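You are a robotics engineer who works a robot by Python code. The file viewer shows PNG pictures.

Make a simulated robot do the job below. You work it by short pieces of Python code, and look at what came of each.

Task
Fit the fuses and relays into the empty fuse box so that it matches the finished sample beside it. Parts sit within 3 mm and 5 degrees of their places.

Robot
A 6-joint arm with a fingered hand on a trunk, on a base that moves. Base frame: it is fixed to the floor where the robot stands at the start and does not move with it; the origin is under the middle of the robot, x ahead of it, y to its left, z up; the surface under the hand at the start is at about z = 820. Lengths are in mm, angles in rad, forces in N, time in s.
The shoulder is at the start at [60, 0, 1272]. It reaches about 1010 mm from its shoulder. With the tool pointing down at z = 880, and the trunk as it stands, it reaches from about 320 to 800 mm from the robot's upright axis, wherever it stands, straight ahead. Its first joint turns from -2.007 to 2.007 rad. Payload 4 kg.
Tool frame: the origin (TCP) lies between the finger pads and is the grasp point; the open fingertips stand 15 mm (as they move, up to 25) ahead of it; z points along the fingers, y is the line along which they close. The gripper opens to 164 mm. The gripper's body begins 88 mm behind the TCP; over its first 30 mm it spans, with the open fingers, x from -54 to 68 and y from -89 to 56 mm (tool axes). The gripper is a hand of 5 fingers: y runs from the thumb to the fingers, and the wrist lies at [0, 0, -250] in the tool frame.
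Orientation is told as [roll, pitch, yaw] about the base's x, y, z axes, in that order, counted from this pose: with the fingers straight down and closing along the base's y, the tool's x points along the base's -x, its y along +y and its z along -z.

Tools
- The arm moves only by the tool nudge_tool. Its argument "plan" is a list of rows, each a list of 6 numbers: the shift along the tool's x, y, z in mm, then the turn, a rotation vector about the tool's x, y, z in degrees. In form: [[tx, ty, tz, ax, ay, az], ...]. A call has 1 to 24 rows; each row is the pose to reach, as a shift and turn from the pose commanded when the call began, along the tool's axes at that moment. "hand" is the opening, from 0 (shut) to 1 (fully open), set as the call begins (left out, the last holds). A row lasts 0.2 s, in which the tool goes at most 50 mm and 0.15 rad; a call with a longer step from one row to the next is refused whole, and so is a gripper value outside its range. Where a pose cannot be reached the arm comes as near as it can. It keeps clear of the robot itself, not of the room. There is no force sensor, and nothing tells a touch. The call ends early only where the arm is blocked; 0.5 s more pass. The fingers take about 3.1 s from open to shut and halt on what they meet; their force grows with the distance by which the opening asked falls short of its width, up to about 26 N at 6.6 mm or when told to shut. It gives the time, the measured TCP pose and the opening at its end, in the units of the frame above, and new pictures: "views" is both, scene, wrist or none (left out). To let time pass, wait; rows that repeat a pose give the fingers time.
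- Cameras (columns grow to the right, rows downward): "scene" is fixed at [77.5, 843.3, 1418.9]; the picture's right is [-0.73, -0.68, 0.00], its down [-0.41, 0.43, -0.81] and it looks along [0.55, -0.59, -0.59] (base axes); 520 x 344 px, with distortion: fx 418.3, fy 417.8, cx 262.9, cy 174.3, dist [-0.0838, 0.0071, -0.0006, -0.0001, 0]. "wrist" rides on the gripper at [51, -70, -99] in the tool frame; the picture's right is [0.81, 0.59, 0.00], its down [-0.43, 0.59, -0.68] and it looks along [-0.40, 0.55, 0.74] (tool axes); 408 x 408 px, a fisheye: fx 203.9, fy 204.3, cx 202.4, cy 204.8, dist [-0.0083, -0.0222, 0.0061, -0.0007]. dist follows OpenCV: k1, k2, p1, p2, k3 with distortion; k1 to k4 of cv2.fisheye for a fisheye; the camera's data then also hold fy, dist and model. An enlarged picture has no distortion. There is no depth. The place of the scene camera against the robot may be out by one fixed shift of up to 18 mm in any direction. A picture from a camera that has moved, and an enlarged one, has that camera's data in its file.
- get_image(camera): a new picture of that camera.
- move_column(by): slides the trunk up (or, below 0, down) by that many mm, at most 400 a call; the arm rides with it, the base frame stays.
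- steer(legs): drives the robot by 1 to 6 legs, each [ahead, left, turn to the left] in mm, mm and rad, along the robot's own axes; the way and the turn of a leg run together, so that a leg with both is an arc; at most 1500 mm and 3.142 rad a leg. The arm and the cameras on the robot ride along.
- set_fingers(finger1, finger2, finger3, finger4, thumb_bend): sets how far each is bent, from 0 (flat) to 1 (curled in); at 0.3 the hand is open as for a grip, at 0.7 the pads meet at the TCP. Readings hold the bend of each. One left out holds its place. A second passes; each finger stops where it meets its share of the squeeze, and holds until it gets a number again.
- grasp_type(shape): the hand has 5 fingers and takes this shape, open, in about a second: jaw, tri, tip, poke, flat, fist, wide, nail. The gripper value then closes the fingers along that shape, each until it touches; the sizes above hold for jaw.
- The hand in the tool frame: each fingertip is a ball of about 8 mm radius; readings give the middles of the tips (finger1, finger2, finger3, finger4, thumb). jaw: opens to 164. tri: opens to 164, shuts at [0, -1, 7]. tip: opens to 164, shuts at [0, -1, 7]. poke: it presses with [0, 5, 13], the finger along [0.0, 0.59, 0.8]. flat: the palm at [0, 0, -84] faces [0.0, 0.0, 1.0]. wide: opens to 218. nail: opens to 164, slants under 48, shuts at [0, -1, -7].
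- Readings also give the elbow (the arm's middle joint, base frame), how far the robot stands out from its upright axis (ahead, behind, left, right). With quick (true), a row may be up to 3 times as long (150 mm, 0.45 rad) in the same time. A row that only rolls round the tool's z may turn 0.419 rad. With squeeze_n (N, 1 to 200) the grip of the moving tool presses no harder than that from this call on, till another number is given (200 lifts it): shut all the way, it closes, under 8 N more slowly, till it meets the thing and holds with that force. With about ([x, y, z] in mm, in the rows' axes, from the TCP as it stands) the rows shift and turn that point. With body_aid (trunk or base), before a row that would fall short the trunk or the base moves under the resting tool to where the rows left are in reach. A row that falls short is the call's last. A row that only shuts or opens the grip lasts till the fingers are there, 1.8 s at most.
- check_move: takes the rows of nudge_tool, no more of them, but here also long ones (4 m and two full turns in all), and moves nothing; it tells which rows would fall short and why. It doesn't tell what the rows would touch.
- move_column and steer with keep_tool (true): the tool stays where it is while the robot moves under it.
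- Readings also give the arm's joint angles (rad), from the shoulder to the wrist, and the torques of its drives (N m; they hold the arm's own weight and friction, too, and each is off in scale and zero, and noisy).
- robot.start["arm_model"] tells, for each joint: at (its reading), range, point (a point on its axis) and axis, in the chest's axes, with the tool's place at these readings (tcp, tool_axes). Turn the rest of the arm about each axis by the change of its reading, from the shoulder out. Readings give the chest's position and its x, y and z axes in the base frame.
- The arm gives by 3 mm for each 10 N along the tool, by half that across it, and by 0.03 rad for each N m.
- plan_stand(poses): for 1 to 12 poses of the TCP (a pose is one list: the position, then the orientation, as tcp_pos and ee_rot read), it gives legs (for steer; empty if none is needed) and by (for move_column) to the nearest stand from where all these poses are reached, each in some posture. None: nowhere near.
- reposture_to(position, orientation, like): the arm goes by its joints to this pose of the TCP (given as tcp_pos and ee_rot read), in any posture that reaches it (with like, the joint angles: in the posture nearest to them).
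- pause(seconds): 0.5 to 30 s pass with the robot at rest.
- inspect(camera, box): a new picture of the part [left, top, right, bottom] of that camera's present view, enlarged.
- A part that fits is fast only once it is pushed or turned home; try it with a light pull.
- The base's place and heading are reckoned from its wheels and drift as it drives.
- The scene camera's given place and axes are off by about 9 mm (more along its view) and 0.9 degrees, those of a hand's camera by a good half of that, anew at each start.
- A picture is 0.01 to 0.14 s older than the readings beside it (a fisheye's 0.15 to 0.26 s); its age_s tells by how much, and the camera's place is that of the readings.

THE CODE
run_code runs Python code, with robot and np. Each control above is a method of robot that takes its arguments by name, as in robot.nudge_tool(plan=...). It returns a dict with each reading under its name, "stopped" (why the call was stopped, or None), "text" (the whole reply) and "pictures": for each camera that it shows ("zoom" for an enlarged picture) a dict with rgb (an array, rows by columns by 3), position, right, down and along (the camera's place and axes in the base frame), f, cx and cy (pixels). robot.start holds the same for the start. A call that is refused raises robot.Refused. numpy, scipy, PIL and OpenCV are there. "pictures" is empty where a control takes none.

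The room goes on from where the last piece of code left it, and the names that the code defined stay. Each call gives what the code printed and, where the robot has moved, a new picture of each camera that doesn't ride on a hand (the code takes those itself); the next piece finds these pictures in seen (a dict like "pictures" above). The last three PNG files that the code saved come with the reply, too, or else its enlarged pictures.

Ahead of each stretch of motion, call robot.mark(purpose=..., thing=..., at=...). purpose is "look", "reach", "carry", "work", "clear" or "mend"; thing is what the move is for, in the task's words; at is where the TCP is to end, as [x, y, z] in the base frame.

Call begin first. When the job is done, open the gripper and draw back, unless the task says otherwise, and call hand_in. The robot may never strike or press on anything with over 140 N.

Request:
begin()

```text
The code runs in /workdir/runs/start0.
time: 0.0
tcp_pos: [506.2, 82.9, 1063.9]
ee_rot: [-0.002, 0.001, 0.001]
gripper_width: 163.9
shape: jaw
bend: [0.3, 0.3, 0.3, 0.3, 0.3]
fingertips: [[85.5, -27.6, 7.1], [53.1, 73.4, 6.4], [-52.1, 72.9, 7.3], [-85.3, -27.6, 6.9], [0.6, -90.1, 7.5]]
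joint angles: [-0.183, 0.342, 0.0, 2.073, 0.0, 0.726, -1.388]
joint torques: [1.81, -21.71, -0.34, -10.17, 0.19, 0.16, -0.18]
elbow: [211.9, 29.4, 1593.1]
trunk travel left (down, up): [-800.0, 190.0]
robot x, y, heading: [0.8, 0.8, 0.002]
stands out: [603.0, 308.0, 308.0, 308.0]
chest position: [0.7, 2.1, 1271.4]
chest axes: [[1.0, 0.0, -0.0012], [0.0, 1.0, -0.0012], [0.0012, 0.0012, 1.0]]
at 0 s; pictures: scene
```

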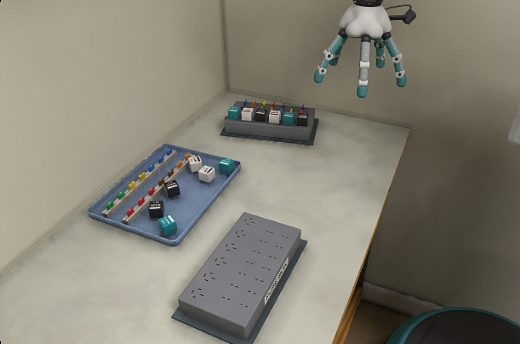

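```python
print(robot.start.keys())
for k,v in robot.start.items():
    if k!='pictures': print(k, v)
p=robot.start['pictures']['scene']
print({k:v for k,v in p.items() if k!='rgb'})
from PIL import Image
def save(pic,name,scale=1):
    im=Image.fromarray(pic['rgb'])
    if scale!=1: im=im.resize((int(im.width*scale),int(im.height*scale)),Image.LANCZOS)
    im.save(name)
r=robot.inspect(camera='scene',box=[210,80,330,160]); z1=r['pictures']['zoom']; save(z1,'a.png'); print(z1['rgb'].shape,{k:v for k,v in z1.items() if k!='rgb'})
r=robot.inspect(camera='scene',box=[80,130,250,255]); z2=r['pictures']['zoom']; save(z2,'b.png')
r=robot.inspect(camera='scene',box=[160,200,320,344]); z3=r['pictures']['zoom']; save(z3,'c.png')
```

```text
dict_keys(['stopped', 'text', 'time', 'tcp_pos', 'ee_rot', 'gripper_width', 'shape', 'bend', 'fingertips', 'joint angles', 'joint torques', 'elbow', 'trunk travel left (down, up)', 'robot x, y, heading', 'stands out', 'chest position', 'chest axes', 'pictures', 'arm_model'])
stopped None
text time: 0.0
tcp_pos: [506.2, 82.9, 1063.9]
ee_rot: [-0.002, 0.001, 0.001]
gripper_width: 163.9
shape: jaw
bend: [0.3, 0.3, 0.3, 0.3, 0.3]
fingertips: [[85.5, -27.6, 7.1], [53.1, 73.4, 6.4], [-52.1, 72.9, 7.3], [-85.3, -27.6, 6.9], [0.6, -90.1, 7.5]]
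joint angles: [-0.183, 0.342, 0.0, 2.073, 0.0, 0.726, -1.388]
joint torques: [1.81, -21.71, -0.34, -10.17, 0.19, 0.16, -0.18]
elbow: [211.9, 29.4, 1593.1]
trunk travel left (down, up): [-800.0, 190.0]
robot x, y, heading: [0.8, 0.8, 0.002]
stands out: [603.0, 308.0, 308.0, 308.0]
chest position: [0.7, 2.1, 1271.4]
chest axes: [[1.0, 0.0, -0.0012], [0.0, 1.0, -0.0012], [0.0012, 0.0012, 1.0]]
time 0.0
tcp_pos [506.2, 82.9, 1063.9]
ee_rot [-0.002, 0.001, 0.001]
gripper_width 163.9
shape jaw
bend [0.3, 0.3, 0.3, 0.3, 0.3]
fingertips [[85.5, -27.6, 7.1], [53.1, 73.4, 6.4], [-52.1, 72.9, 7.3], [-85.3, -27.6, 6.9], [0.6, -90.1, 7.5]]
joint angles [-0.183, 0.342, 0.0, 2.073, 0.0, 0.726, -1.388]
joint torques [1.81, -21.71, -0.34, -10.17, 0.19, 0.16, -0.18]
elbow [211.9, 29.4, 1593.1]
trunk travel left (down, up) [-800.0, 190.0]
robot x, y, heading [0.8, 0.8, 0.002]
stands out [603.0, 308.0, 308.0, 308.0]
chest position [0.7, 2.1, 1271.4]
chest axes [[1.0, 0.0, -0.0012], [0.0, 1.0, -0.0012], [0.0012, 0.0012, 1.0]]
arm_model {'at': [-0.18326, 0.34156, 0.0, 2.0731, 0.0, 0.72676, -1.38754], 'range': [[-1.95477, 1.95477], [-0.31416, 2.70526], [0.0, 0.0], [0.03491, 2.56563], [-2.86234, 2.86234], [-1.41372, 1.41372], [-3.00197, 3.00197]], 'point': [[58.6, -1.4, -99.6], [58.4, -1.5, 0.4], [93.2, 4.9, 100.2], [210.3, 26.4, 320.0], [323.6, 47.4, 249.3], [503.4, 81.0, 44.2], [503.5, 81.0, -25.8]], 'axis': [[0.0012, 0.0012, -1.0], [-0.1823, 0.9832, 0.0009], [0.0, 0.0, 0.0], [-0.1823, 0.9832, 0.0009], [0.6543, 0.122, -0.7463], [-0.1822, 0.9833, 0.001], [0.0014, 0.0012, -1.0]], 'slides': [False, False, False, False, False, False, False], 'tcp': [503.8, 81.3, -205.8], 'tool_axes': [[-1.0, -0.0001, -0.0014], [-0.0001, 1.0, 0.0012], [0.0014, 0.0012, -1.0]]}
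{'position': array([  77.5,  843.3, 1418.9]), 'right': array([-0.7291, -0.6844,  0.    ]), 'down': array([-0.4056,  0.4321, -0.8055]), 'along': array([ 0.5513, -0.5873, -0.5926]), 'f': 418.3, 'cx': 262.9, 'cy': 174.3, 'fy': 417.8, 'dist': array([-0.0838,  0.0071, -0.0006, -0.0001,  0.    ]), 'model': 'radial', 'age_s': 0.106}
(347, 520, 3) {'position': array([  77.5,  843.3, 1418.9]), 'right': array([-0.7291, -0.6844,  0.    ]), 'down': array([-0.4056,  0.4321, -0.8055]), 'along': array([ 0.5513, -0.5873, -0.5926]), 'f': 1798.4, 'cx': 229.1, 'cy': 408.2, 'age_s': 0.106}
at 0 s; pictures: a.png, b.png, c.png
```

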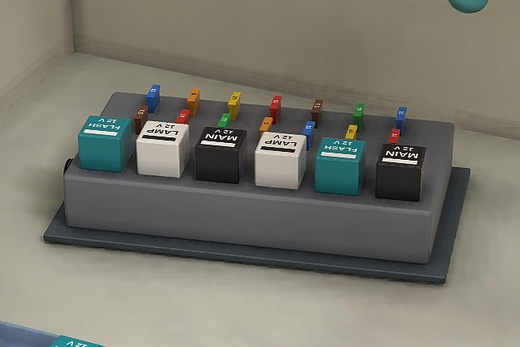

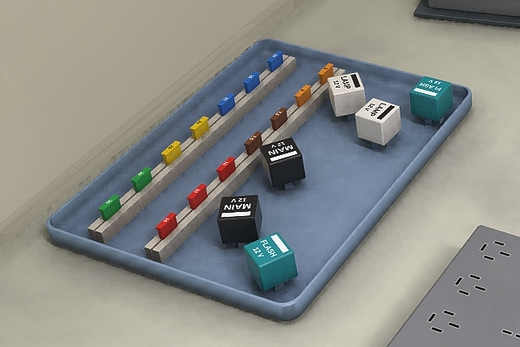

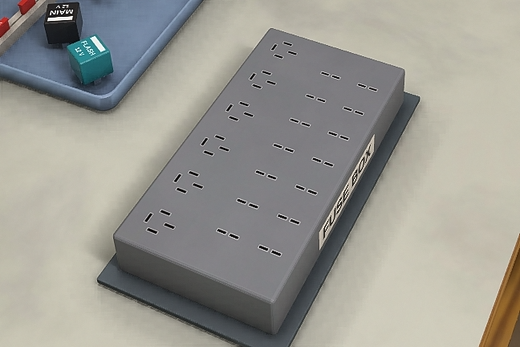

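```python
r=robot.inspect(camera='scene',box=[222,92,272,128]); save(r['pictures']['zoom'],'a.png',1.6)
r=robot.inspect(camera='scene',box=[268,94,318,130]); save(r['pictures']['zoom'],'b.png',1.6)
r=robot.get_image(camera='wrist'); w0=r['pictures']['wrist']; save(w0,'c.png',2)
print({k:v for k,v in w0.items() if k!='rgb'})
```

```text
{'position': array([ 455.2,   13.9, 1163.4]), 'right': array([-0.8086,  0.5885, -0.0014]), 'down': array([0.4327, 0.5961, 0.6764]), 'along': array([ 0.3989,  0.5463, -0.7365]), 'f': 203.9, 'cx': 202.4, 'cy': 204.8, 'fy': 204.3, 'dist': array([-0.0083, -0.0222,  0.0061, -0.0007]), 'model': 'fisheye', 'age_s': 0.197}
at 0 s; pictures: a.png, b.png, c.png
```

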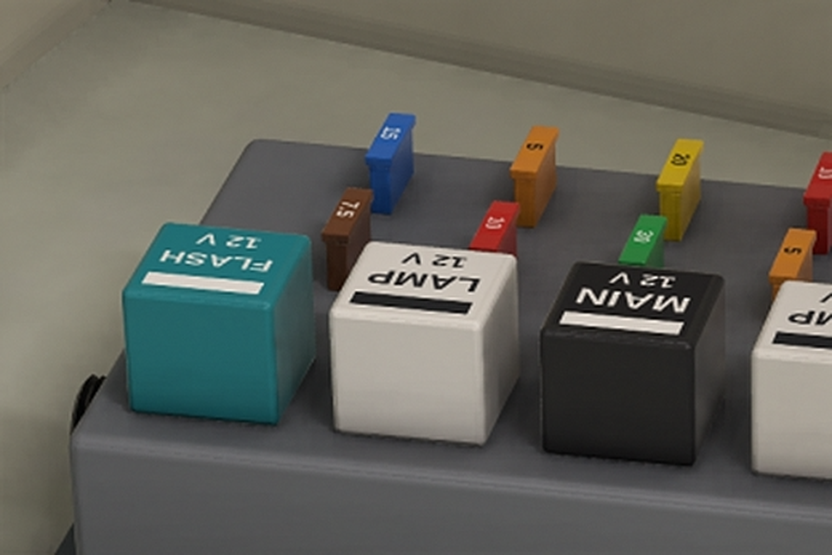

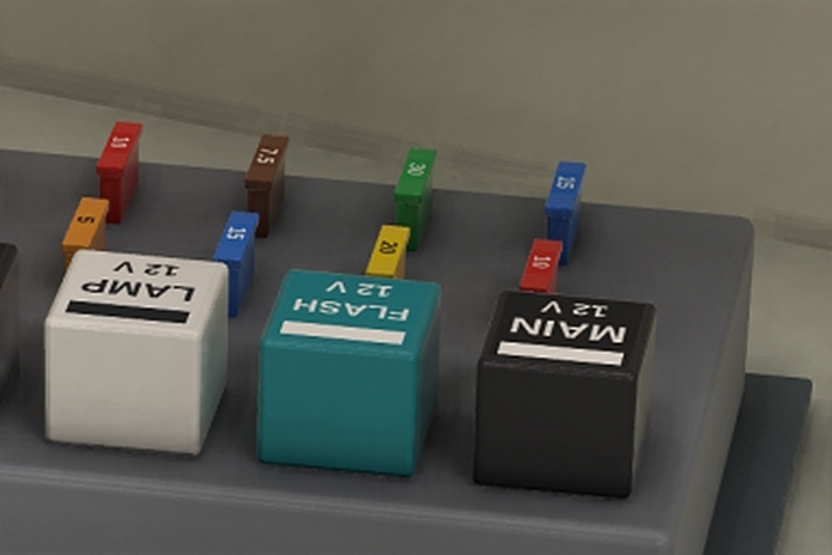

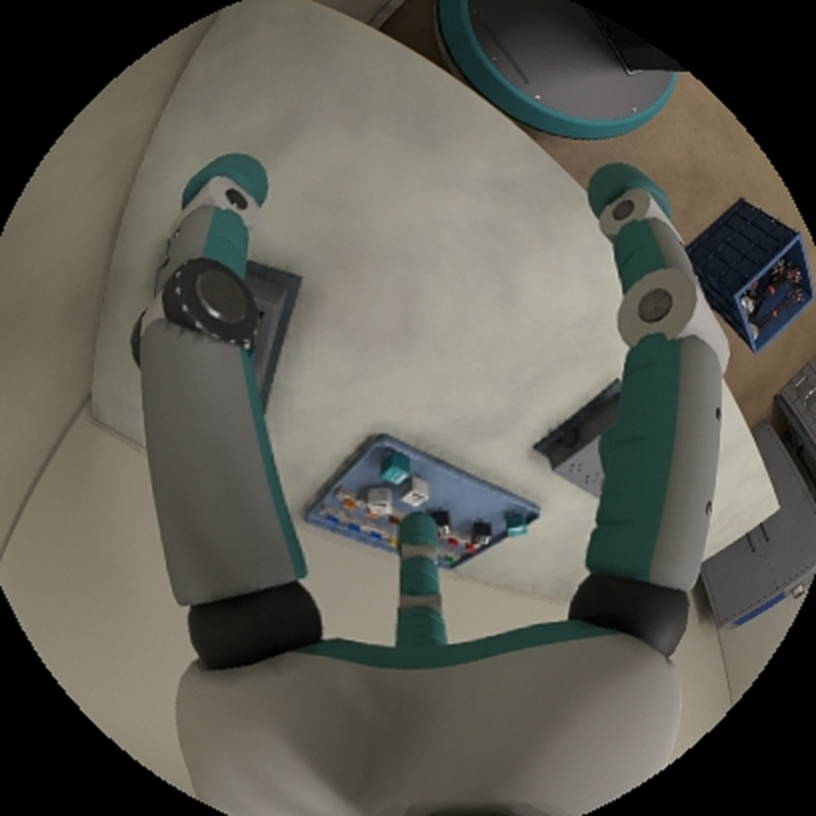

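```python
import cv2, time, pickle
from scipy.spatial.transform import Rotation as Rot
from PIL import ImageDraw
def zoom(cam,box):
    return robot.inspect(camera=cam,box=[float(b) for b in box])['pictures']['zoom']
def ray(pic,u,v):
    d=pic['right']*(u-pic['cx'])/pic['f']+pic['down']*(v-pic['cy'])/pic.get('fy',pic['f'])+pic['along']
    return d/np.linalg.norm(d)
def onz(pic,u,v,z):
    d=ray(pic,u,v); o=pic['position']; return o+d*(z-o[2])/d[2]
def grid(pic,name,scale=2,step=50):
    im=Image.fromarray(pic['rgb']); im=im.resize((im.width*scale,im.height*scale),Image.BICUBIC)
    d=ImageDraw.Draw(im)
    for x in range(0,im.width//scale,step):
        d.line([((x+.5)*scale,0),((x+.5)*scale,8)],fill=(255,255,0)); d.text(((x+.5)*scale+2,8),str(x),fill=(255,255,0))
    for y in range(0,im.height//scale,step):
        d.line([(0,(y+.5)*scale),(8,(y+.5)*scale)],fill=(255,255,0)); d.text((10,(y+.5)*scale),str(y),fill=(255,255,0))
    im.save(name)
zb1=zoom('scene',[175,265,265,340]); grid(zb1,'a.png')
zb2=zoom('scene',[215,205,305,280]); grid(zb2,'b.png')
zt1=zoom('scene',[95,175,185,245]); grid(zt1,'c.png')
for z in (zb1,zb2,zt1): print(z['rgb'].shape,{k:v for k,v in z.items() if k in('f','cx','cy','fy')})
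```

```text
(347, 520, 3) {'f': 1865.6, 'cx': 454.7, 'cy': -406.9}
(347, 520, 3) {'f': 1911.7, 'cx': 273.1, 'cy': -140.5}
(347, 520, 3) {'f': 2033.0, 'cx': 864.5, 'cy': -3.4}
at 0 s; pictures: a.png, b.png, c.png
```

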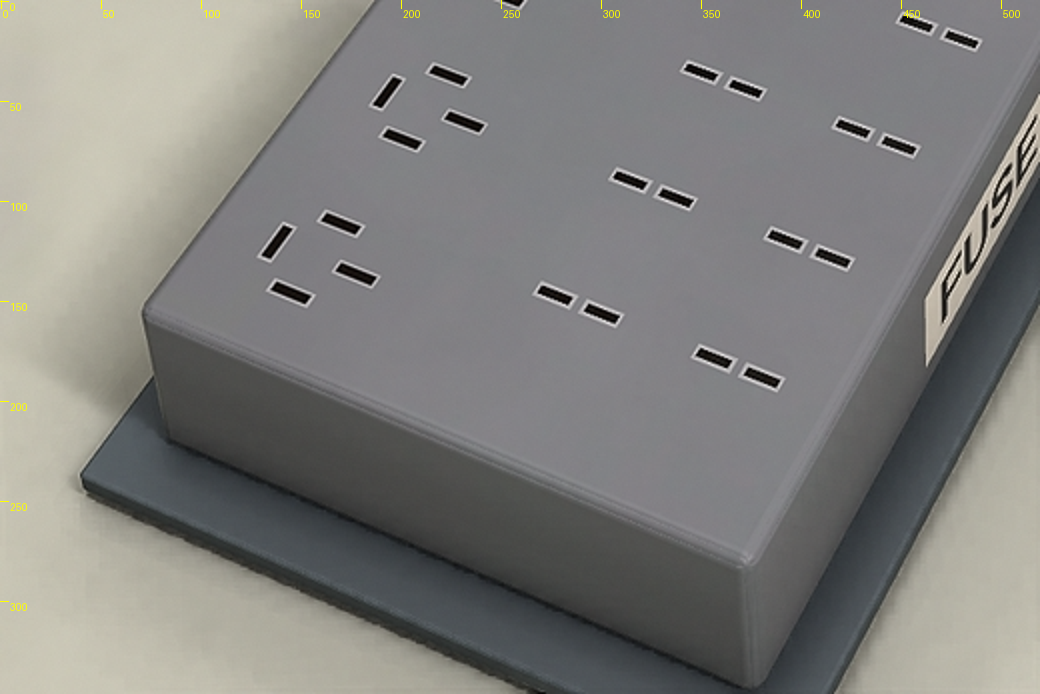

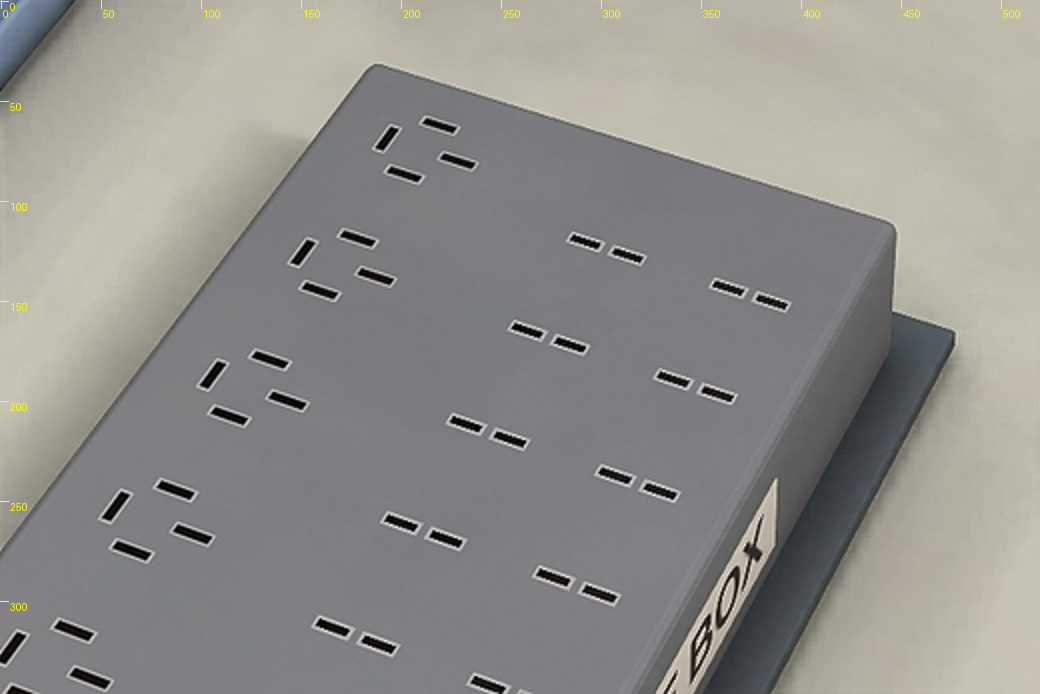

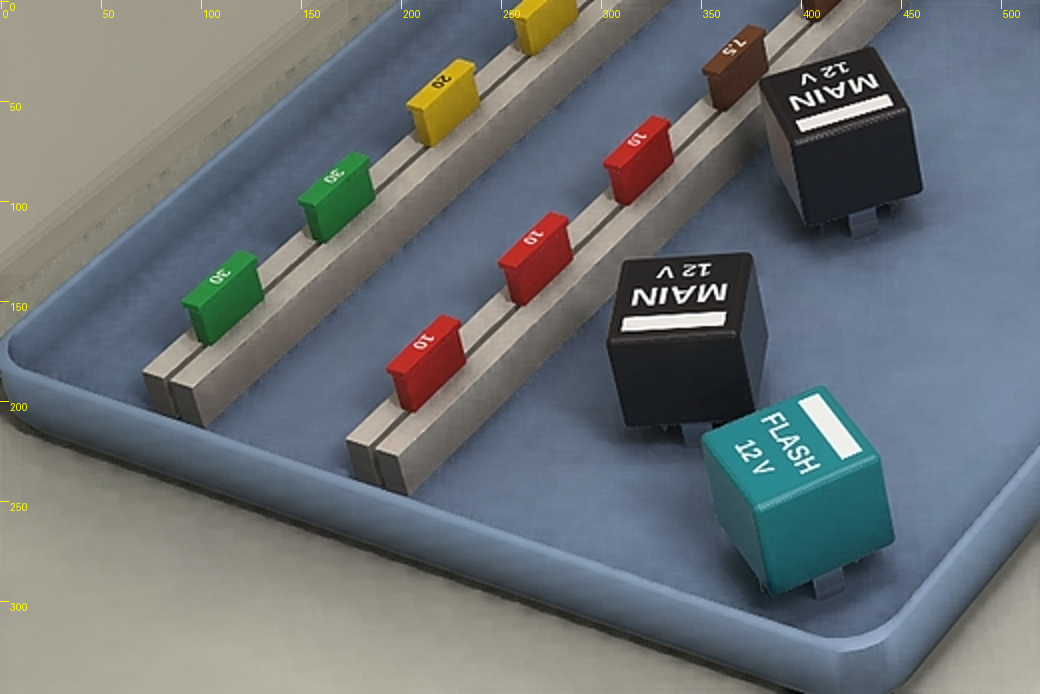

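```python
zt2=zoom('scene',[145,142,205,182]); grid(zt2,'a.png')
zt3=zoom('scene',[180,148,245,190]); grid(zt3,'b.png')
zt4=zoom('scene',[118,176,178,216]); grid(zt4,'c.png')
for z in (zt2,zt3,zt4): print(z['rgb'].shape,{k:v for k,v in z.items() if k in('f','cx','cy','fy')})
def blobs(pic,thr=50,amin=15,amax=2000):
    g=cv2.cvtColor(pic['rgb'],cv2.COLOR_RGB2GRAY)
    n,l,st,c=cv2.connectedComponentsWithStats((g<thr).astype(np.uint8))
    out=[]
    for i in range(1,n):
        x,y,w,h,a=st[i]
        if a<amin or a>amax or x==0 or y==0 or x+w>=g.shape[1] or y+h>=g.shape[0]: continue
        m=(l==i).astype(np.uint8); ring=cv2.dilate(m,np.ones((5,5),np.uint8))-m
        if g[ring>0].max()<130: continue
        out.append((c[i][0],c[i][1],a))
    return out
for z in (zb1,zb2):
    for b in blobs(z):
        print(np.round(b,1),np.round(onz(z,b[0],b[1],860),1))
    print()
```

```text
(347, 520, 3) {'f': 3580.5, 'cx': 1016.5, 'cy': 279.2}
(347, 520, 3) {'f': 3332.4, 'cx': 662.7, 'cy': 215.7}
(347, 520, 3) {'f': 3550.5, 'cx': 1243.4, 'cy': -13.3}
[457.6  11.2  51. ] [409.5 488.  860. ]
[480.3  19.3  52. ] [400.4 484.9 860. ]
[223.6  37.2  70. ] [465.9 558.5 860. ]
[350.   35.7  55. ] [431.2 525.  860. ]
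[193.2  45.7  72. ] [471.2 569.1 860. ]
[372.3  43.9  57. ] [422.2 521.9 860. ]
[231.7  60.5  74. ] [455.2 563.8 860. ]
[511.8  76.5  71. ] [373.2 497.1 860. ]
[425.9  63.9  56. ] [400.7 514.8 860. ]
[200.6  69.2  72. ] [460.6 574.5 860. ]
[448.9  72.3  57. ] [391.6 511.8 860. ]
[314.5  89.6  59. ] [422.5 551.8 860. ]
[500.1 100.1  61. ] [369.  508.2 860. ]
[337.5  98.6  60. ] [413.3 548.8 860. ]
[486.9 123.1  73. ] [365.6 519.2 860. ]
[170.  111.4  78. ] [454.  594.9 860. ]
[137.9 120.6  81. ] [459.3 605.6 860. ]
[392.  119.3  61. ] [392.  541.7 860. ]
[415.8 128.4  61. ] [382.9 538.6 860. ]
[177.6 136.5  85. ] [443.3 600.2 860. ]
[473. 146.  61.] [362.5 530.  860. ]
[145. 146.  85.] [448.7 610.9 860. ]
[277. 147.  65.] [413.7 578.7 860. ]
[300.4 156.3  66. ] [404.6 575.6 860. ]
[356.5 178.6  71. ] [383.2 568.5 860. ]
[380.6 188.3  69. ] [374.1 565.5 860. ]
[ 70.7 195.8  16. ] [451.3 642.2 860. ]
[144.1 288.5 662. ] [403.9 647.8 860. ]

[219.3  62.3  44. ] [513.3 412.9 860. ]
[193.1  68.8  48. ] [518.7 423.5 860. ]
[228.4  80.1  45. ] [502.7 418.2 860. ]
[201.9  86.8  47. ] [508.  428.9 860. ]
[178.6 118.9  47. ] [501.4 449.3 860. ]
[291.8 120.4  38. ] [466.4 417.6 860. ]
[151.  125.9  51. ] [506.8 460.  860. ]
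[313.4 127.3  39. ] [457.1 414.5 860. ]
[187.1 137.8  53. ] [490.9 454.7 860. ]
[363.7 143.7  42. ] [435.6 407.4 860. ]
[159.6 145.1  51. ] [496.1 465.3 860. ]
[385.1 150.6  40. ] [426.7 404.5 860. ]
[263.2 164.9  42. ] [457.4 444.5 860. ]
[284.9 172.2  43. ] [448.2 441.4 860. ]
[134.5 179.5  57. ] [489.5 485.7 860. ]
[106.  186.9  60. ] [494.9 496.4 860. ]
[335.9 189.2  43. ] [427.  434.3 860. ]
[358.6 196.7  45. ] [417.7 431.2 860. ]
[143.4 199.9  60. ] [478.8 491.  860. ]
[114.4 207.5  60. ] [484.2 501.7 860. ]
[232.5 211.6  48. ] [448.7 471.3 860. ]
[254.4 219.1  48. ] [439.6 468.3 860. ]
[307.2 237.5  47. ] [418.  461.2 860. ]
[ 87.6 244.7  65. ] [477.5 522.1 860. ]
[329.6 245.2  50. ] [409.  458.2 860. ]
[ 57.4 252.7  67. ] [483.  532.9 860. ]
[200.3 261.2  50. ] [439.8 498.2 860. ]
[ 95.9 266.6  68. ] [467.  527.5 860. ]
[376.4 273.6  46. ] [386.4 456.6 860. ]
[222.5 269.   52. ] [430.8 495.1 860. ]
[ 65.5 274.9  67. ] [472.4 538.2 860. ]
[365.9 289.6  35. ] [384.2 465.3 860. ]
[276.1 288.3  55. ] [409.4 488.1 860. ]
[299.2 296.4  56. ] [400.3 485.  860. ]
[360.7 306.4  39. ] [380.3 472.8 860. ]
[349.9 322.2  87. ] [378.3 481.2 860. ]
[ 36.5 314.9  73. ] [465.7 558.6 860. ]
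[166.  313.3  58. ] [431.1 525.  860. ]
[188.8 321.7  59. ] [422.1 522.  860. ]
[ 44.6 338.7  79. ] [455.1 563.9 860. ]
at 0 s; pictures: a.png, b.png, c.png
```

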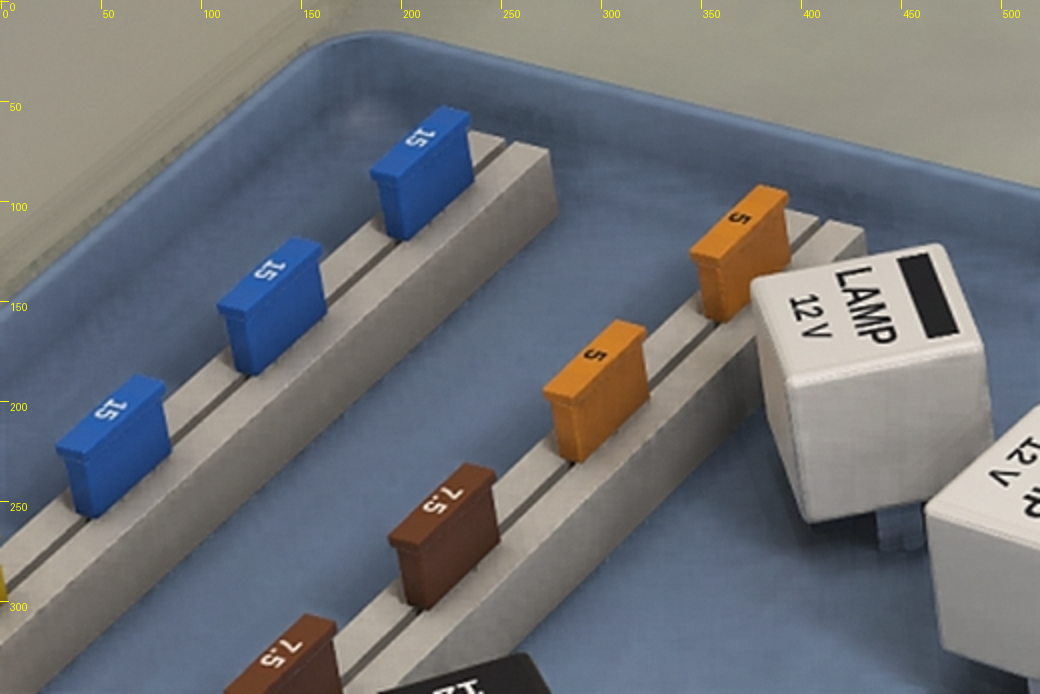

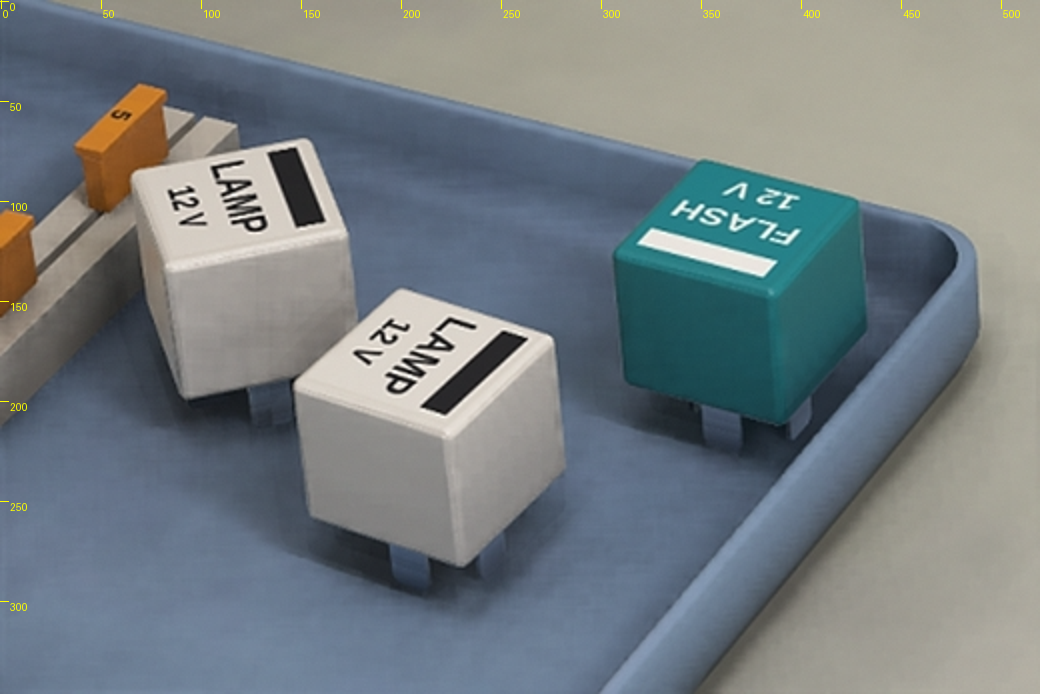

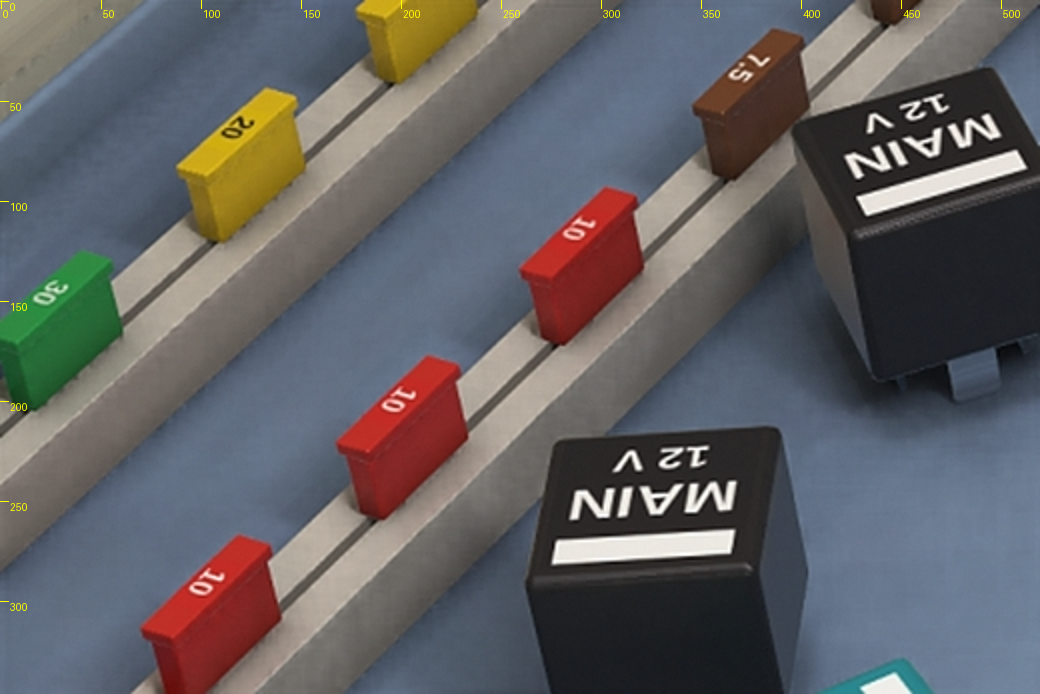

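```python
S0=robot.start['pictures']['scene']
def ray_raw(pic,u,v):
    K=np.array([[pic['f'],0,pic['cx']],[0,pic['fy'],pic['cy']],[0,0,1]])
    pt=np.array([[[u,v]]],float)
    if pic['model']=='fisheye': n=cv2.fisheye.undistortPoints(pt,K,pic['dist'])[0,0]
    else: n=cv2.undistortPoints(pt,K,pic['dist'])[0,0]
    d=pic['right']*n[0]+pic['down']*n[1]+pic['along']; return d/np.linalg.norm(d)
def onz_raw(pic,u,v,z):
    d=ray_raw(pic,u,v); o=pic['position']; return o+d*(z-o[2])/d[2]
for n,(u,v) in dict(e1=(410,128),e2=(331,343),e3=(372,235),corner=(227,92),back=(0,275),t1=(88,212),t2=(176,245),t3=(242,163),t4=(165,144),s1=(220,134),s2=(313,145),s3=(319,118)).items():
    print(n,np.round(onz_raw(S0,u,v,820 if n[0]!='t' else 835)))
print('fuse tops (z=847)')
for z,pts in ((zt2,[(210,69),(135,136),(55,204),(370,109),(297,178),(221,250)]),(zt4,[(374,35),(289,114),(199,199),(104,290),(119,64),(25,146)]),(zt1,[(110,138),(167,88)])):
    for p in pts: print(np.round(onz(z,*p,847),1))
print('relays z=860')
for z,pts in ((zt3,[(119,100),(211,179),(368,111)]),(zt1,[(418,45),(342,146),(395,222)])):
    for p in pts: print(np.round(onz(z,*p,860),1))
zh=zoom('scene',[305,40,415,110]); grid(zh,'a.png')
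R0=np.diag([-1.,1,-1])
def Rof(rpy): return Rot.from_euler('xyz',rpy).as_matrix()@R0
def proj(pic,P):
    d=np.atleast_2d(P)-pic['position']; z=d@pic['along']
    return np.c_[pic['cx']+pic['f']*(d@pic['right'])/z, pic['cy']+pic.get('fy',pic['f'])*(d@pic['down'])/z]
st=robot.start
tips=np.array(st['tcp_pos'])+np.array(st['fingertips'])@Rof(st['ee_rot']).T
print(np.round(proj(zh,tips),1), zh['f'])
zs=zoom('scene',[260,180,520,344]); grid(zs,'b.png')
```

```text
e1 [ 480. -205.  820.]
e2 [249. 504. 820.]
e3 [331. 250. 820.]
corner [1037.   -5.  820.]
back [775. 820. 820.]
t1 [799. 618. 835.]
t2 [585. 547. 835.]
t3 [690. 266. 835.]
t4 [900. 343. 835.]
s1 [852. 193. 820.]
s2 [628.  61. 820.]
s3 [706. -70. 820.]
fuse tops (z=847)
[852.9 362.4 847. ]
[839.9 398.3 847. ]
[828.1 433.4 847. ]
[802.  343.7 847. ]
[789.3 379.6 847. ]
[776.8 415.1 847. ]
[763.8 451.2 847. ]
[751.8 486.4 847. ]
[739.3 521.9 847. ]
[726.5 557.3 847. ]
[802.4 504.8 847. ]
[790.  540.4 847. ]
[777.3 575.9 847. ]
[789.8 540.4 847. ]
relays z=860
[754.9 357.6 860. ]
[704.3 365.2 860. ]
[696.7 310.9 860. ]
[718.6 453.5 860. ]
[685.3 517.8 860. ]
[630.5 530.8 860. ]
[[447.9 219.4]
 [264.1 268.6]
 [ 67.  201.6]
 [135.2 121.5]
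 [352.4 132.3]] 1925.4
at 0 s; pictures: a.png, b.png
```

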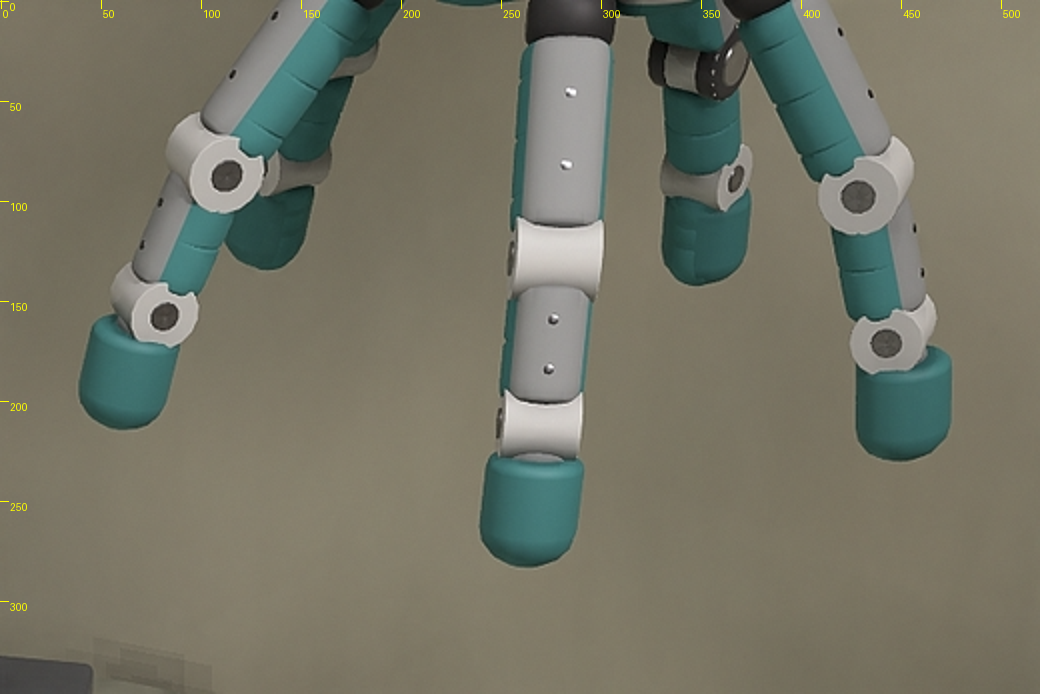

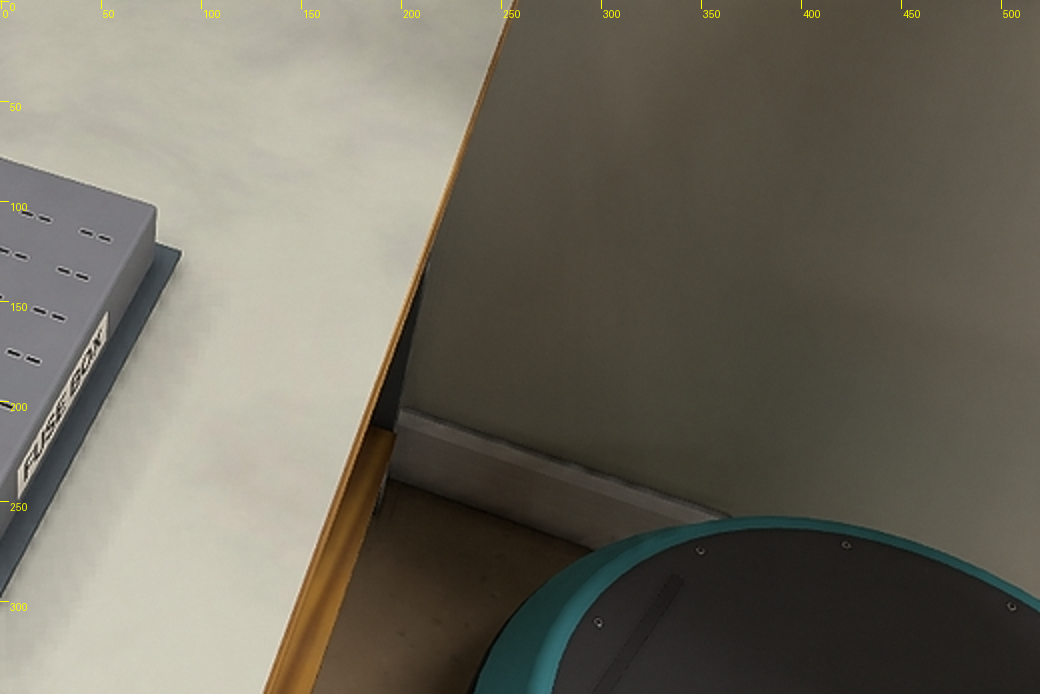

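```python
zl=zoom('scene',[330,255,410,344]); 
im=np.clip((zl['rgb']/255.)**0.55*255,0,255).astype(np.uint8); zl2=dict(zl); zl2['rgb']=im; grid(zl2,'a.png')
print(zl['rgb'].shape)
zw=zoom('wrist',[190,0,408,130]); im=np.clip((zw['rgb']/255.)**0.7*255,0,255).astype(np.uint8); zw2=dict(zw); zw2['rgb']=im; grid(zw2,'b.png')
print({k:v for k,v in zw.items() if k!='rgb'},zw['rgb'].shape)
U=np.array([np.cos(np.radians(18.1)),np.sin(np.radians(18.1)),0]); V=np.array([-U[1],U[0],0])
def uv(P): return np.round([P@U,P@V,P[2]],1)
print(uv(onz(zs,188,258,0)),uv(onz(zs,196,240,0)),uv(onz(zs,300,275,0)))
for z in (100,150,200,250,300,350,400): print(z,uv(onz(zs,196,218,z)),uv(onz(zs,156,346,z)), 'base',[round(np.hypot(*onz(zs,a,b,z)[:2])) for a,b in ((390,258),(300,275),(236,340),(519,300))])
print(robot.plan_stand(poses=[[853,362,845,0,0,1.89],[777,576,845,0,0,1.89],[380,567,870,0,0,0.32],[430,405,870,0,0,0.32]]))
```

```text
(347, 520, 3)
{'position': array([ 455.2,   13.9, 1163.4]), 'right': array([-0.8086,  0.5885, -0.0014]), 'down': array([0.4327, 0.5961, 0.6764]), 'along': array([ 0.3989,  0.5463, -0.7365]), 'f': 181.7, 'cx': 18.2, 'cy': 389.4, 'age_s': 0.197} (408, 408, 3)
[ 421.5 -302.3    0. ] [ 417.6 -353.5    0. ] [ 204.1 -359.3    0. ]
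100 [ 425.1 -326.5  100. ] [420.  -25.1 100. ] base [397, 351, 311, 427]
150 [ 421.7 -284.6  150. ] [416.8   5.4 150. ] base [355, 324, 303, 379]
200 [ 418.3 -242.8  200. ] [413.6  35.8 200. ] base [314, 299, 300, 331]
250 [ 414.9 -200.9  250. ] [410.4  66.2 250. ] base [275, 277, 300, 282]
300 [ 411.5 -159.1  300. ] [407.2  96.6 300. ] base [238, 261, 304, 234]
350 [ 408.2 -117.2  350. ] [404.  127.1 350. ] base [205, 249, 311, 186]
400 [404.8 -75.4 400. ] [400.8 157.5 400. ] base [177, 244, 321, 137]
{'stopped': None, 'text': 'legs: None\nby: None', 'legs': None, 'by': None, 'pictures': {}}
at 0 s; pictures: scene, a.png, b.png
```

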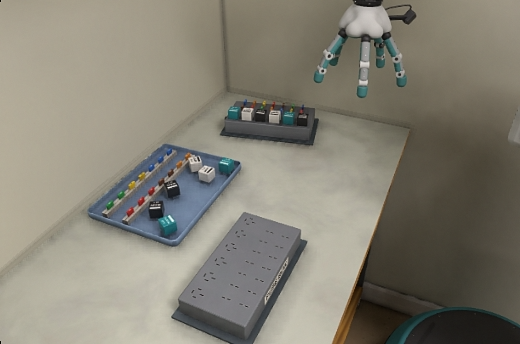

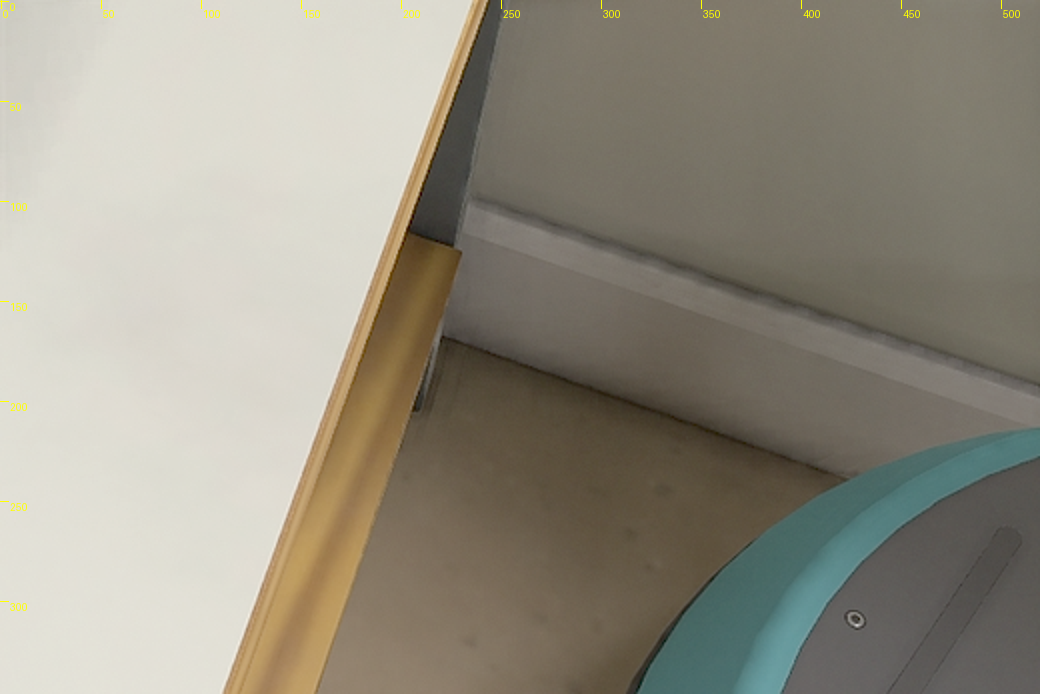

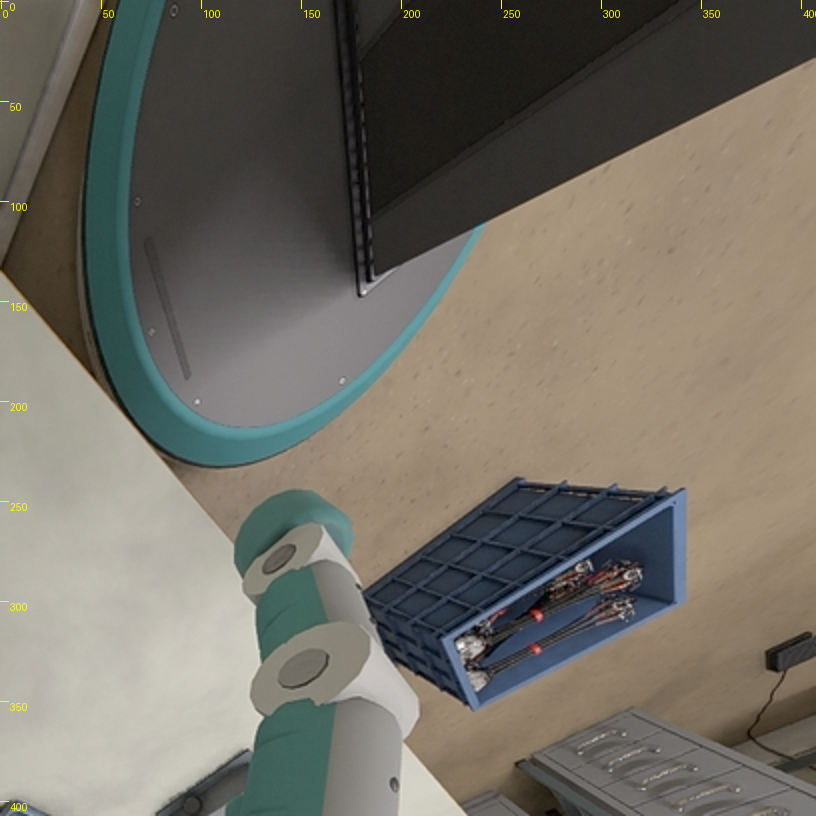

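```python
def gam(p,g=0.6):
    q=dict(p); q['rgb']=np.clip((p['rgb']/255.)**g*255,0,255).astype(np.uint8); return q
zr=zoom('scene',[380,270,520,344]); grid(gam(zr),'a.png')
zw1=zoom('wrist',[150,210,275,290]); grid(zw1,'b.png')
zw3=zoom('wrist',[215,0,345,75]); grid(gam(zw3,0.7),'c.png')
for z in (zr,zw1,zw3): print(z['rgb'].shape,{k:v for k,v in z.items() if k in('f','cx','cy','fy','along')})
print('crate',uv(onz(zw,259,238,0)),uv(onz(zw,183,297,0)),[uv(onz(zw,342,244,z)) for z in (200,250,300)])
print('edge by wrist',uv(onz(zw,0,136,820)),uv(onz(zw,115,262,820)),uv(onz(zw,232,407,820)))
print('edge by scene',uv(onz(zl,236,0,820)),uv(onz(zl,111,346,820)))
```

```text
(347, 520, 3) {'along': array([ 0.5513, -0.5873, -0.5926]), 'f': 1433.0, 'cx': -405.8, 'cy': -284.8}
(408, 408, 3) {'along': array([ 0.3989,  0.5463, -0.7365]), 'f': 600.6, 'cx': 168.3, 'cy': 56.0}
(408, 408, 3) {'along': array([ 0.3989,  0.5463, -0.7365]), 'f': 196.9, 'cx': -14.5, 'cy': 422.1}
crate [-210.3  863.2    0. ] [129.7 851.3   0. ] [array([-294.6,  996. ,  200. ]), array([-256.7,  937.7,  250. ]), array([-218.7,  879.4,  300. ])]
edge by wrist [ 391.1 -187.2  820. ] [385.6  20.4 820. ] [394.8 581.9 820. ]
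edge by scene [391.7 194.5 820. ] [391.8 405.8 820. ]
at 0 s; pictures: a.png, b.png, c.png
```

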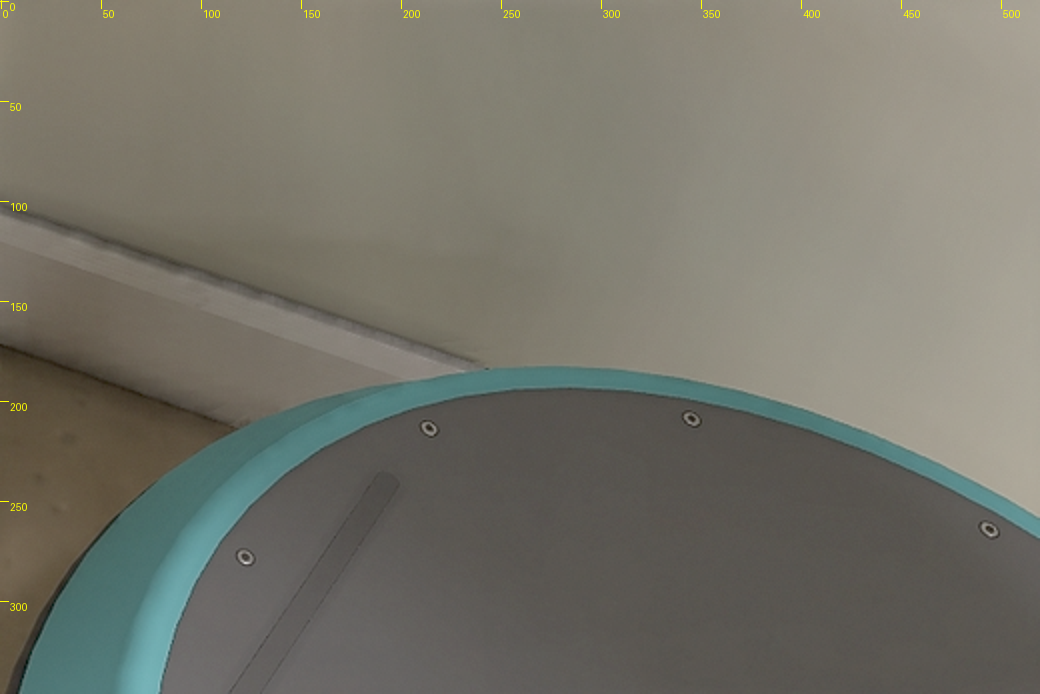

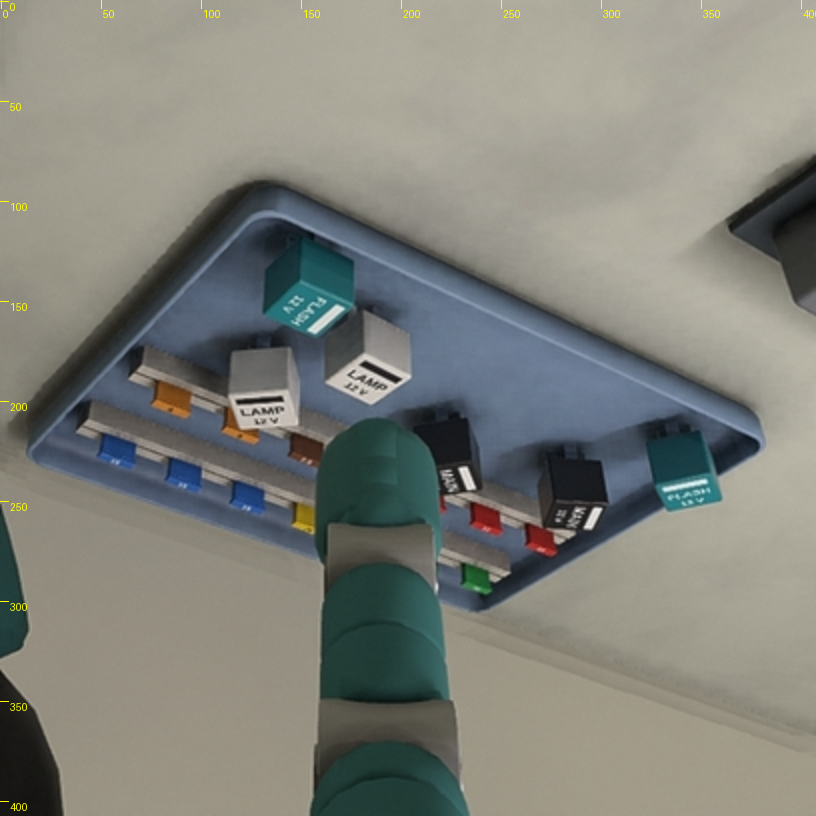

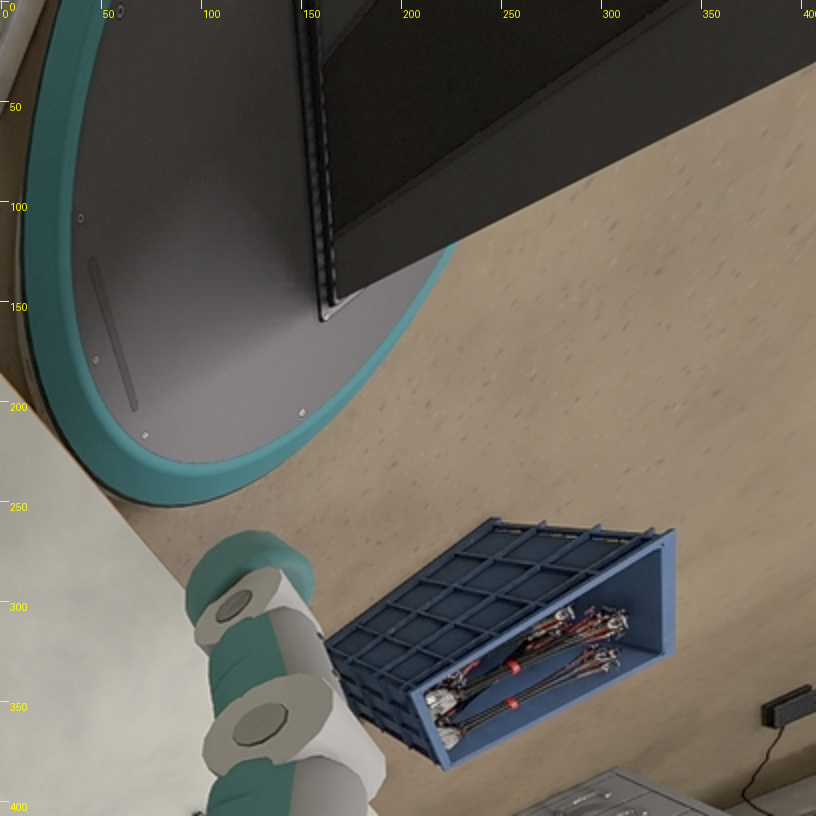

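```python
from scipy.optimize import least_squares
def tri(obs):
    A=np.zeros((3,3)); b=np.zeros(3); rs=[]
    for pic,u,v in obs:
        d=ray(pic,u,v); M=np.eye(3)-np.outer(d,d); A+=M; b+=M@pic['position']; rs.append((M,pic['position']))
    P=np.linalg.solve(A,b); return P,[round(float(np.linalg.norm(M@(P-o))),2) for M,o in rs]
pairs={'blue1':[(zt2,210,69),(zw1,58,231)],'blue2':[(zt2,135,136),(zw1,91.5,243)],'blue3':[(zt2,55,204),(zw1,124,254.5)],'or1':[(zt2,370,109),(zw1,86,205.5)],
'red3':[(zt4,104,290),(zw1,272,275)],'red2':[(zt4,199,199),(zw1,243.5,264)],'green':[(zt1,110,138),(zw1,238.5,294)],
'FL1':[(zt3,368,111),(zw1,155,153)],'L2':[(zt3,211,179),(zw1,185.5,188)],'L1':[(zt3,119,100),(zw1,131,204)],'FL2':[(zt1,395,222),(zw1,345,246)]}
for k,o in pairs.items():
    P,e=tri(o); print(k,np.round(P,1),uv(P),e)
scr=[(122.5,278),(214.3,213.7),(345.3,209),(494.5,264.3)]
for z in (240,260,280,300,320):
    Ps=np.array([onz(zr,a,b,z) for a,b in scr])
    r=least_squares(lambda p:np.hypot(Ps[:,0]-p[0],Ps[:,1]-p[1])-p[2],[0,0,250])
    print(z,np.round(r.x,1),uv(np.r_[r.x[:2],z]),np.round(np.degrees(np.arctan2(Ps[:,1]-r.x[1],Ps[:,0]-r.x[0])),1),np.round(r.fun,1))
scw=[(60,5),(40,108.5),(47.5,179),(72.5,217.5),(151,206)]
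for z in (240,260,280,300,320):
    Ps=np.array([onz(zw3,a,b,z) for a,b in scw])
    r=least_squares(lambda p:np.hypot(Ps[:,0]-p[0],Ps[:,1]-p[1])-p[2],[0,0,250])
    print(z,np.round(r.x,1),np.round(np.degrees(np.arctan2(Ps[:,1]-r.x[1],Ps[:,0]-r.x[0])),1),np.round(r.fun,1))
for z in (160,200,240): print(z,uv(onz(zl,230,126,z)),uv(onz(zl,157,346,z)))
print('leg foot',uv(onz(zl,208,205,0)),uv(onz(zl,213,200,0)))
```

```text
blue1 [844.6 367.4 852.4] [916.9  86.8 852.4] [0.57, 0.57]
blue2 [832.4 402.6 852.4] [916.2 124.  852.4] [0.2, 0.2]
blue3 [819.8 437.9 853. ] [915.2 161.5 853. ] [0.31, 0.31]
or1 [793.  349.6 853.4] [862.4  85.9 853.4] [0.55, 0.55]
red3 [718.8 560.7 853.7] [857.4 309.6 853.7] [0.07, 0.07]
red2 [732.2 525.2 852.8] [859.2 271.7 852.8] [0.27, 0.27]
green [770.7 578.5 852.5] [912.3 310.4 852.5] [0.11, 0.11]
FL1 [689.6 315.7 864.1] [753.6  85.9 864.1] [1.74, 1.74]
L2 [697.4 369.3 863.8] [777.6 134.4 863.8] [1.76, 1.76]
L1 [749.5 360.9 863.1] [824.6 110.2 863.1] [1.02, 1.02]
FL2 [625.8 533.3 864.5] [760.5 312.5 864.5] [0.24, 0.24]
240 [ -7.4 -26.1 244.7] [-15.1 -22.5 240. ] [  0.1 -29.6 -59.4 -89.2] [-0.  0. -0.  0.]
260 [ -5.9 -11.4 240.5] [ -9.2  -9.  260. ] [  0.1 -29.6 -59.4 -89.2] [-0.  0. -0.  0.]
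280 [ -4.5   3.4 236.4] [ -3.2   4.6 280. ] [  0.1 -29.6 -59.4 -89.2] [-0.  0. -0.  0.]
300 [ -3.1  18.1 232.2] [  2.7  18.2 300. ] [  0.1 -29.6 -59.4 -89.2] [-0.  0. -0.  0.]
320 [ -1.6  32.9 228.1] [  8.7  31.8 320. ] [  0.1 -29.6 -59.4 -89.2] [-0.  0. -0.  0.]
240 [-15.8  13.2 241.8] [-60.1 -30.2  -0.5  29.9  90.1] [-0.2  0.3  0.1 -0.3  0.1]
260 [ -5.6  13.3 236.6] [-60.1 -30.2  -0.5  29.9  90.1] [-0.2  0.2  0.1 -0.3  0.1]
280 [  4.6  13.3 231.4] [-60.1 -30.2  -0.5  29.9  90.1] [-0.2  0.2  0.1 -0.3  0.1]
300 [ 14.8  13.3 226.1] [-60.1 -30.2  -0.5  29.9  90.1] [-0.2  0.2  0.1 -0.3  0.1]
320 [ 25.   13.3 220.9] [-60.1 -30.2  -0.5  29.9  90.1] [-0.2  0.2  0.1 -0.2  0.1]
160 [ 418.  -280.2  160. ] [417.4 -20.8 160. ]
200 [ 415.4 -246.6  200. ] [414.8   4.5 200. ]
240 [ 412.8 -213.   240. ] [412.2  29.9 240. ]
leg foot [ 424.2 -302.6    0. ] [ 420.9 -311.     0. ]
at 0 s; pictures: none, as the robot has not moved
```

```python
LOG=[]
def brief(r,keys=('stopped','time','tcp_pos','ee_rot','gripper_width','bend','fingertips','joint angles','robot x, y, heading','chest position')):
    for k in keys:
        if k in r: print(k,':',r[k])
robot.mark(purpose='reach',thing='relays and fuses in the tray',at=[536,301,954])
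r=robot.steer(legs=[[29.5,218,0]]); brief(r)
sc1=r['pictures'].get('scene')
```

```text
stopped : None
time : 2.1
tcp_pos : [539.0, 304.7, 1063.7]
ee_rot : [-0.004, 0.003, 0.001]
gripper_width : 163.9
bend : [0.3, 0.3, 0.3, 0.3, 0.3]
fingertips : [[85.5, -27.6, 7.1], [53.1, 73.4, 6.4], [-52.1, 72.9, 7.3], [-85.3, -27.6, 6.9], [0.6, -90.1, 7.5]]
joint angles : [-0.185, 0.344, 0.0, 2.07, -0.002, 0.73, -1.386]
robot x, y, heading : [32.3, 219.7, -0.001]
chest position : [34.2, 220.9, 1272.0]
at 2 s; pictures: scene
```

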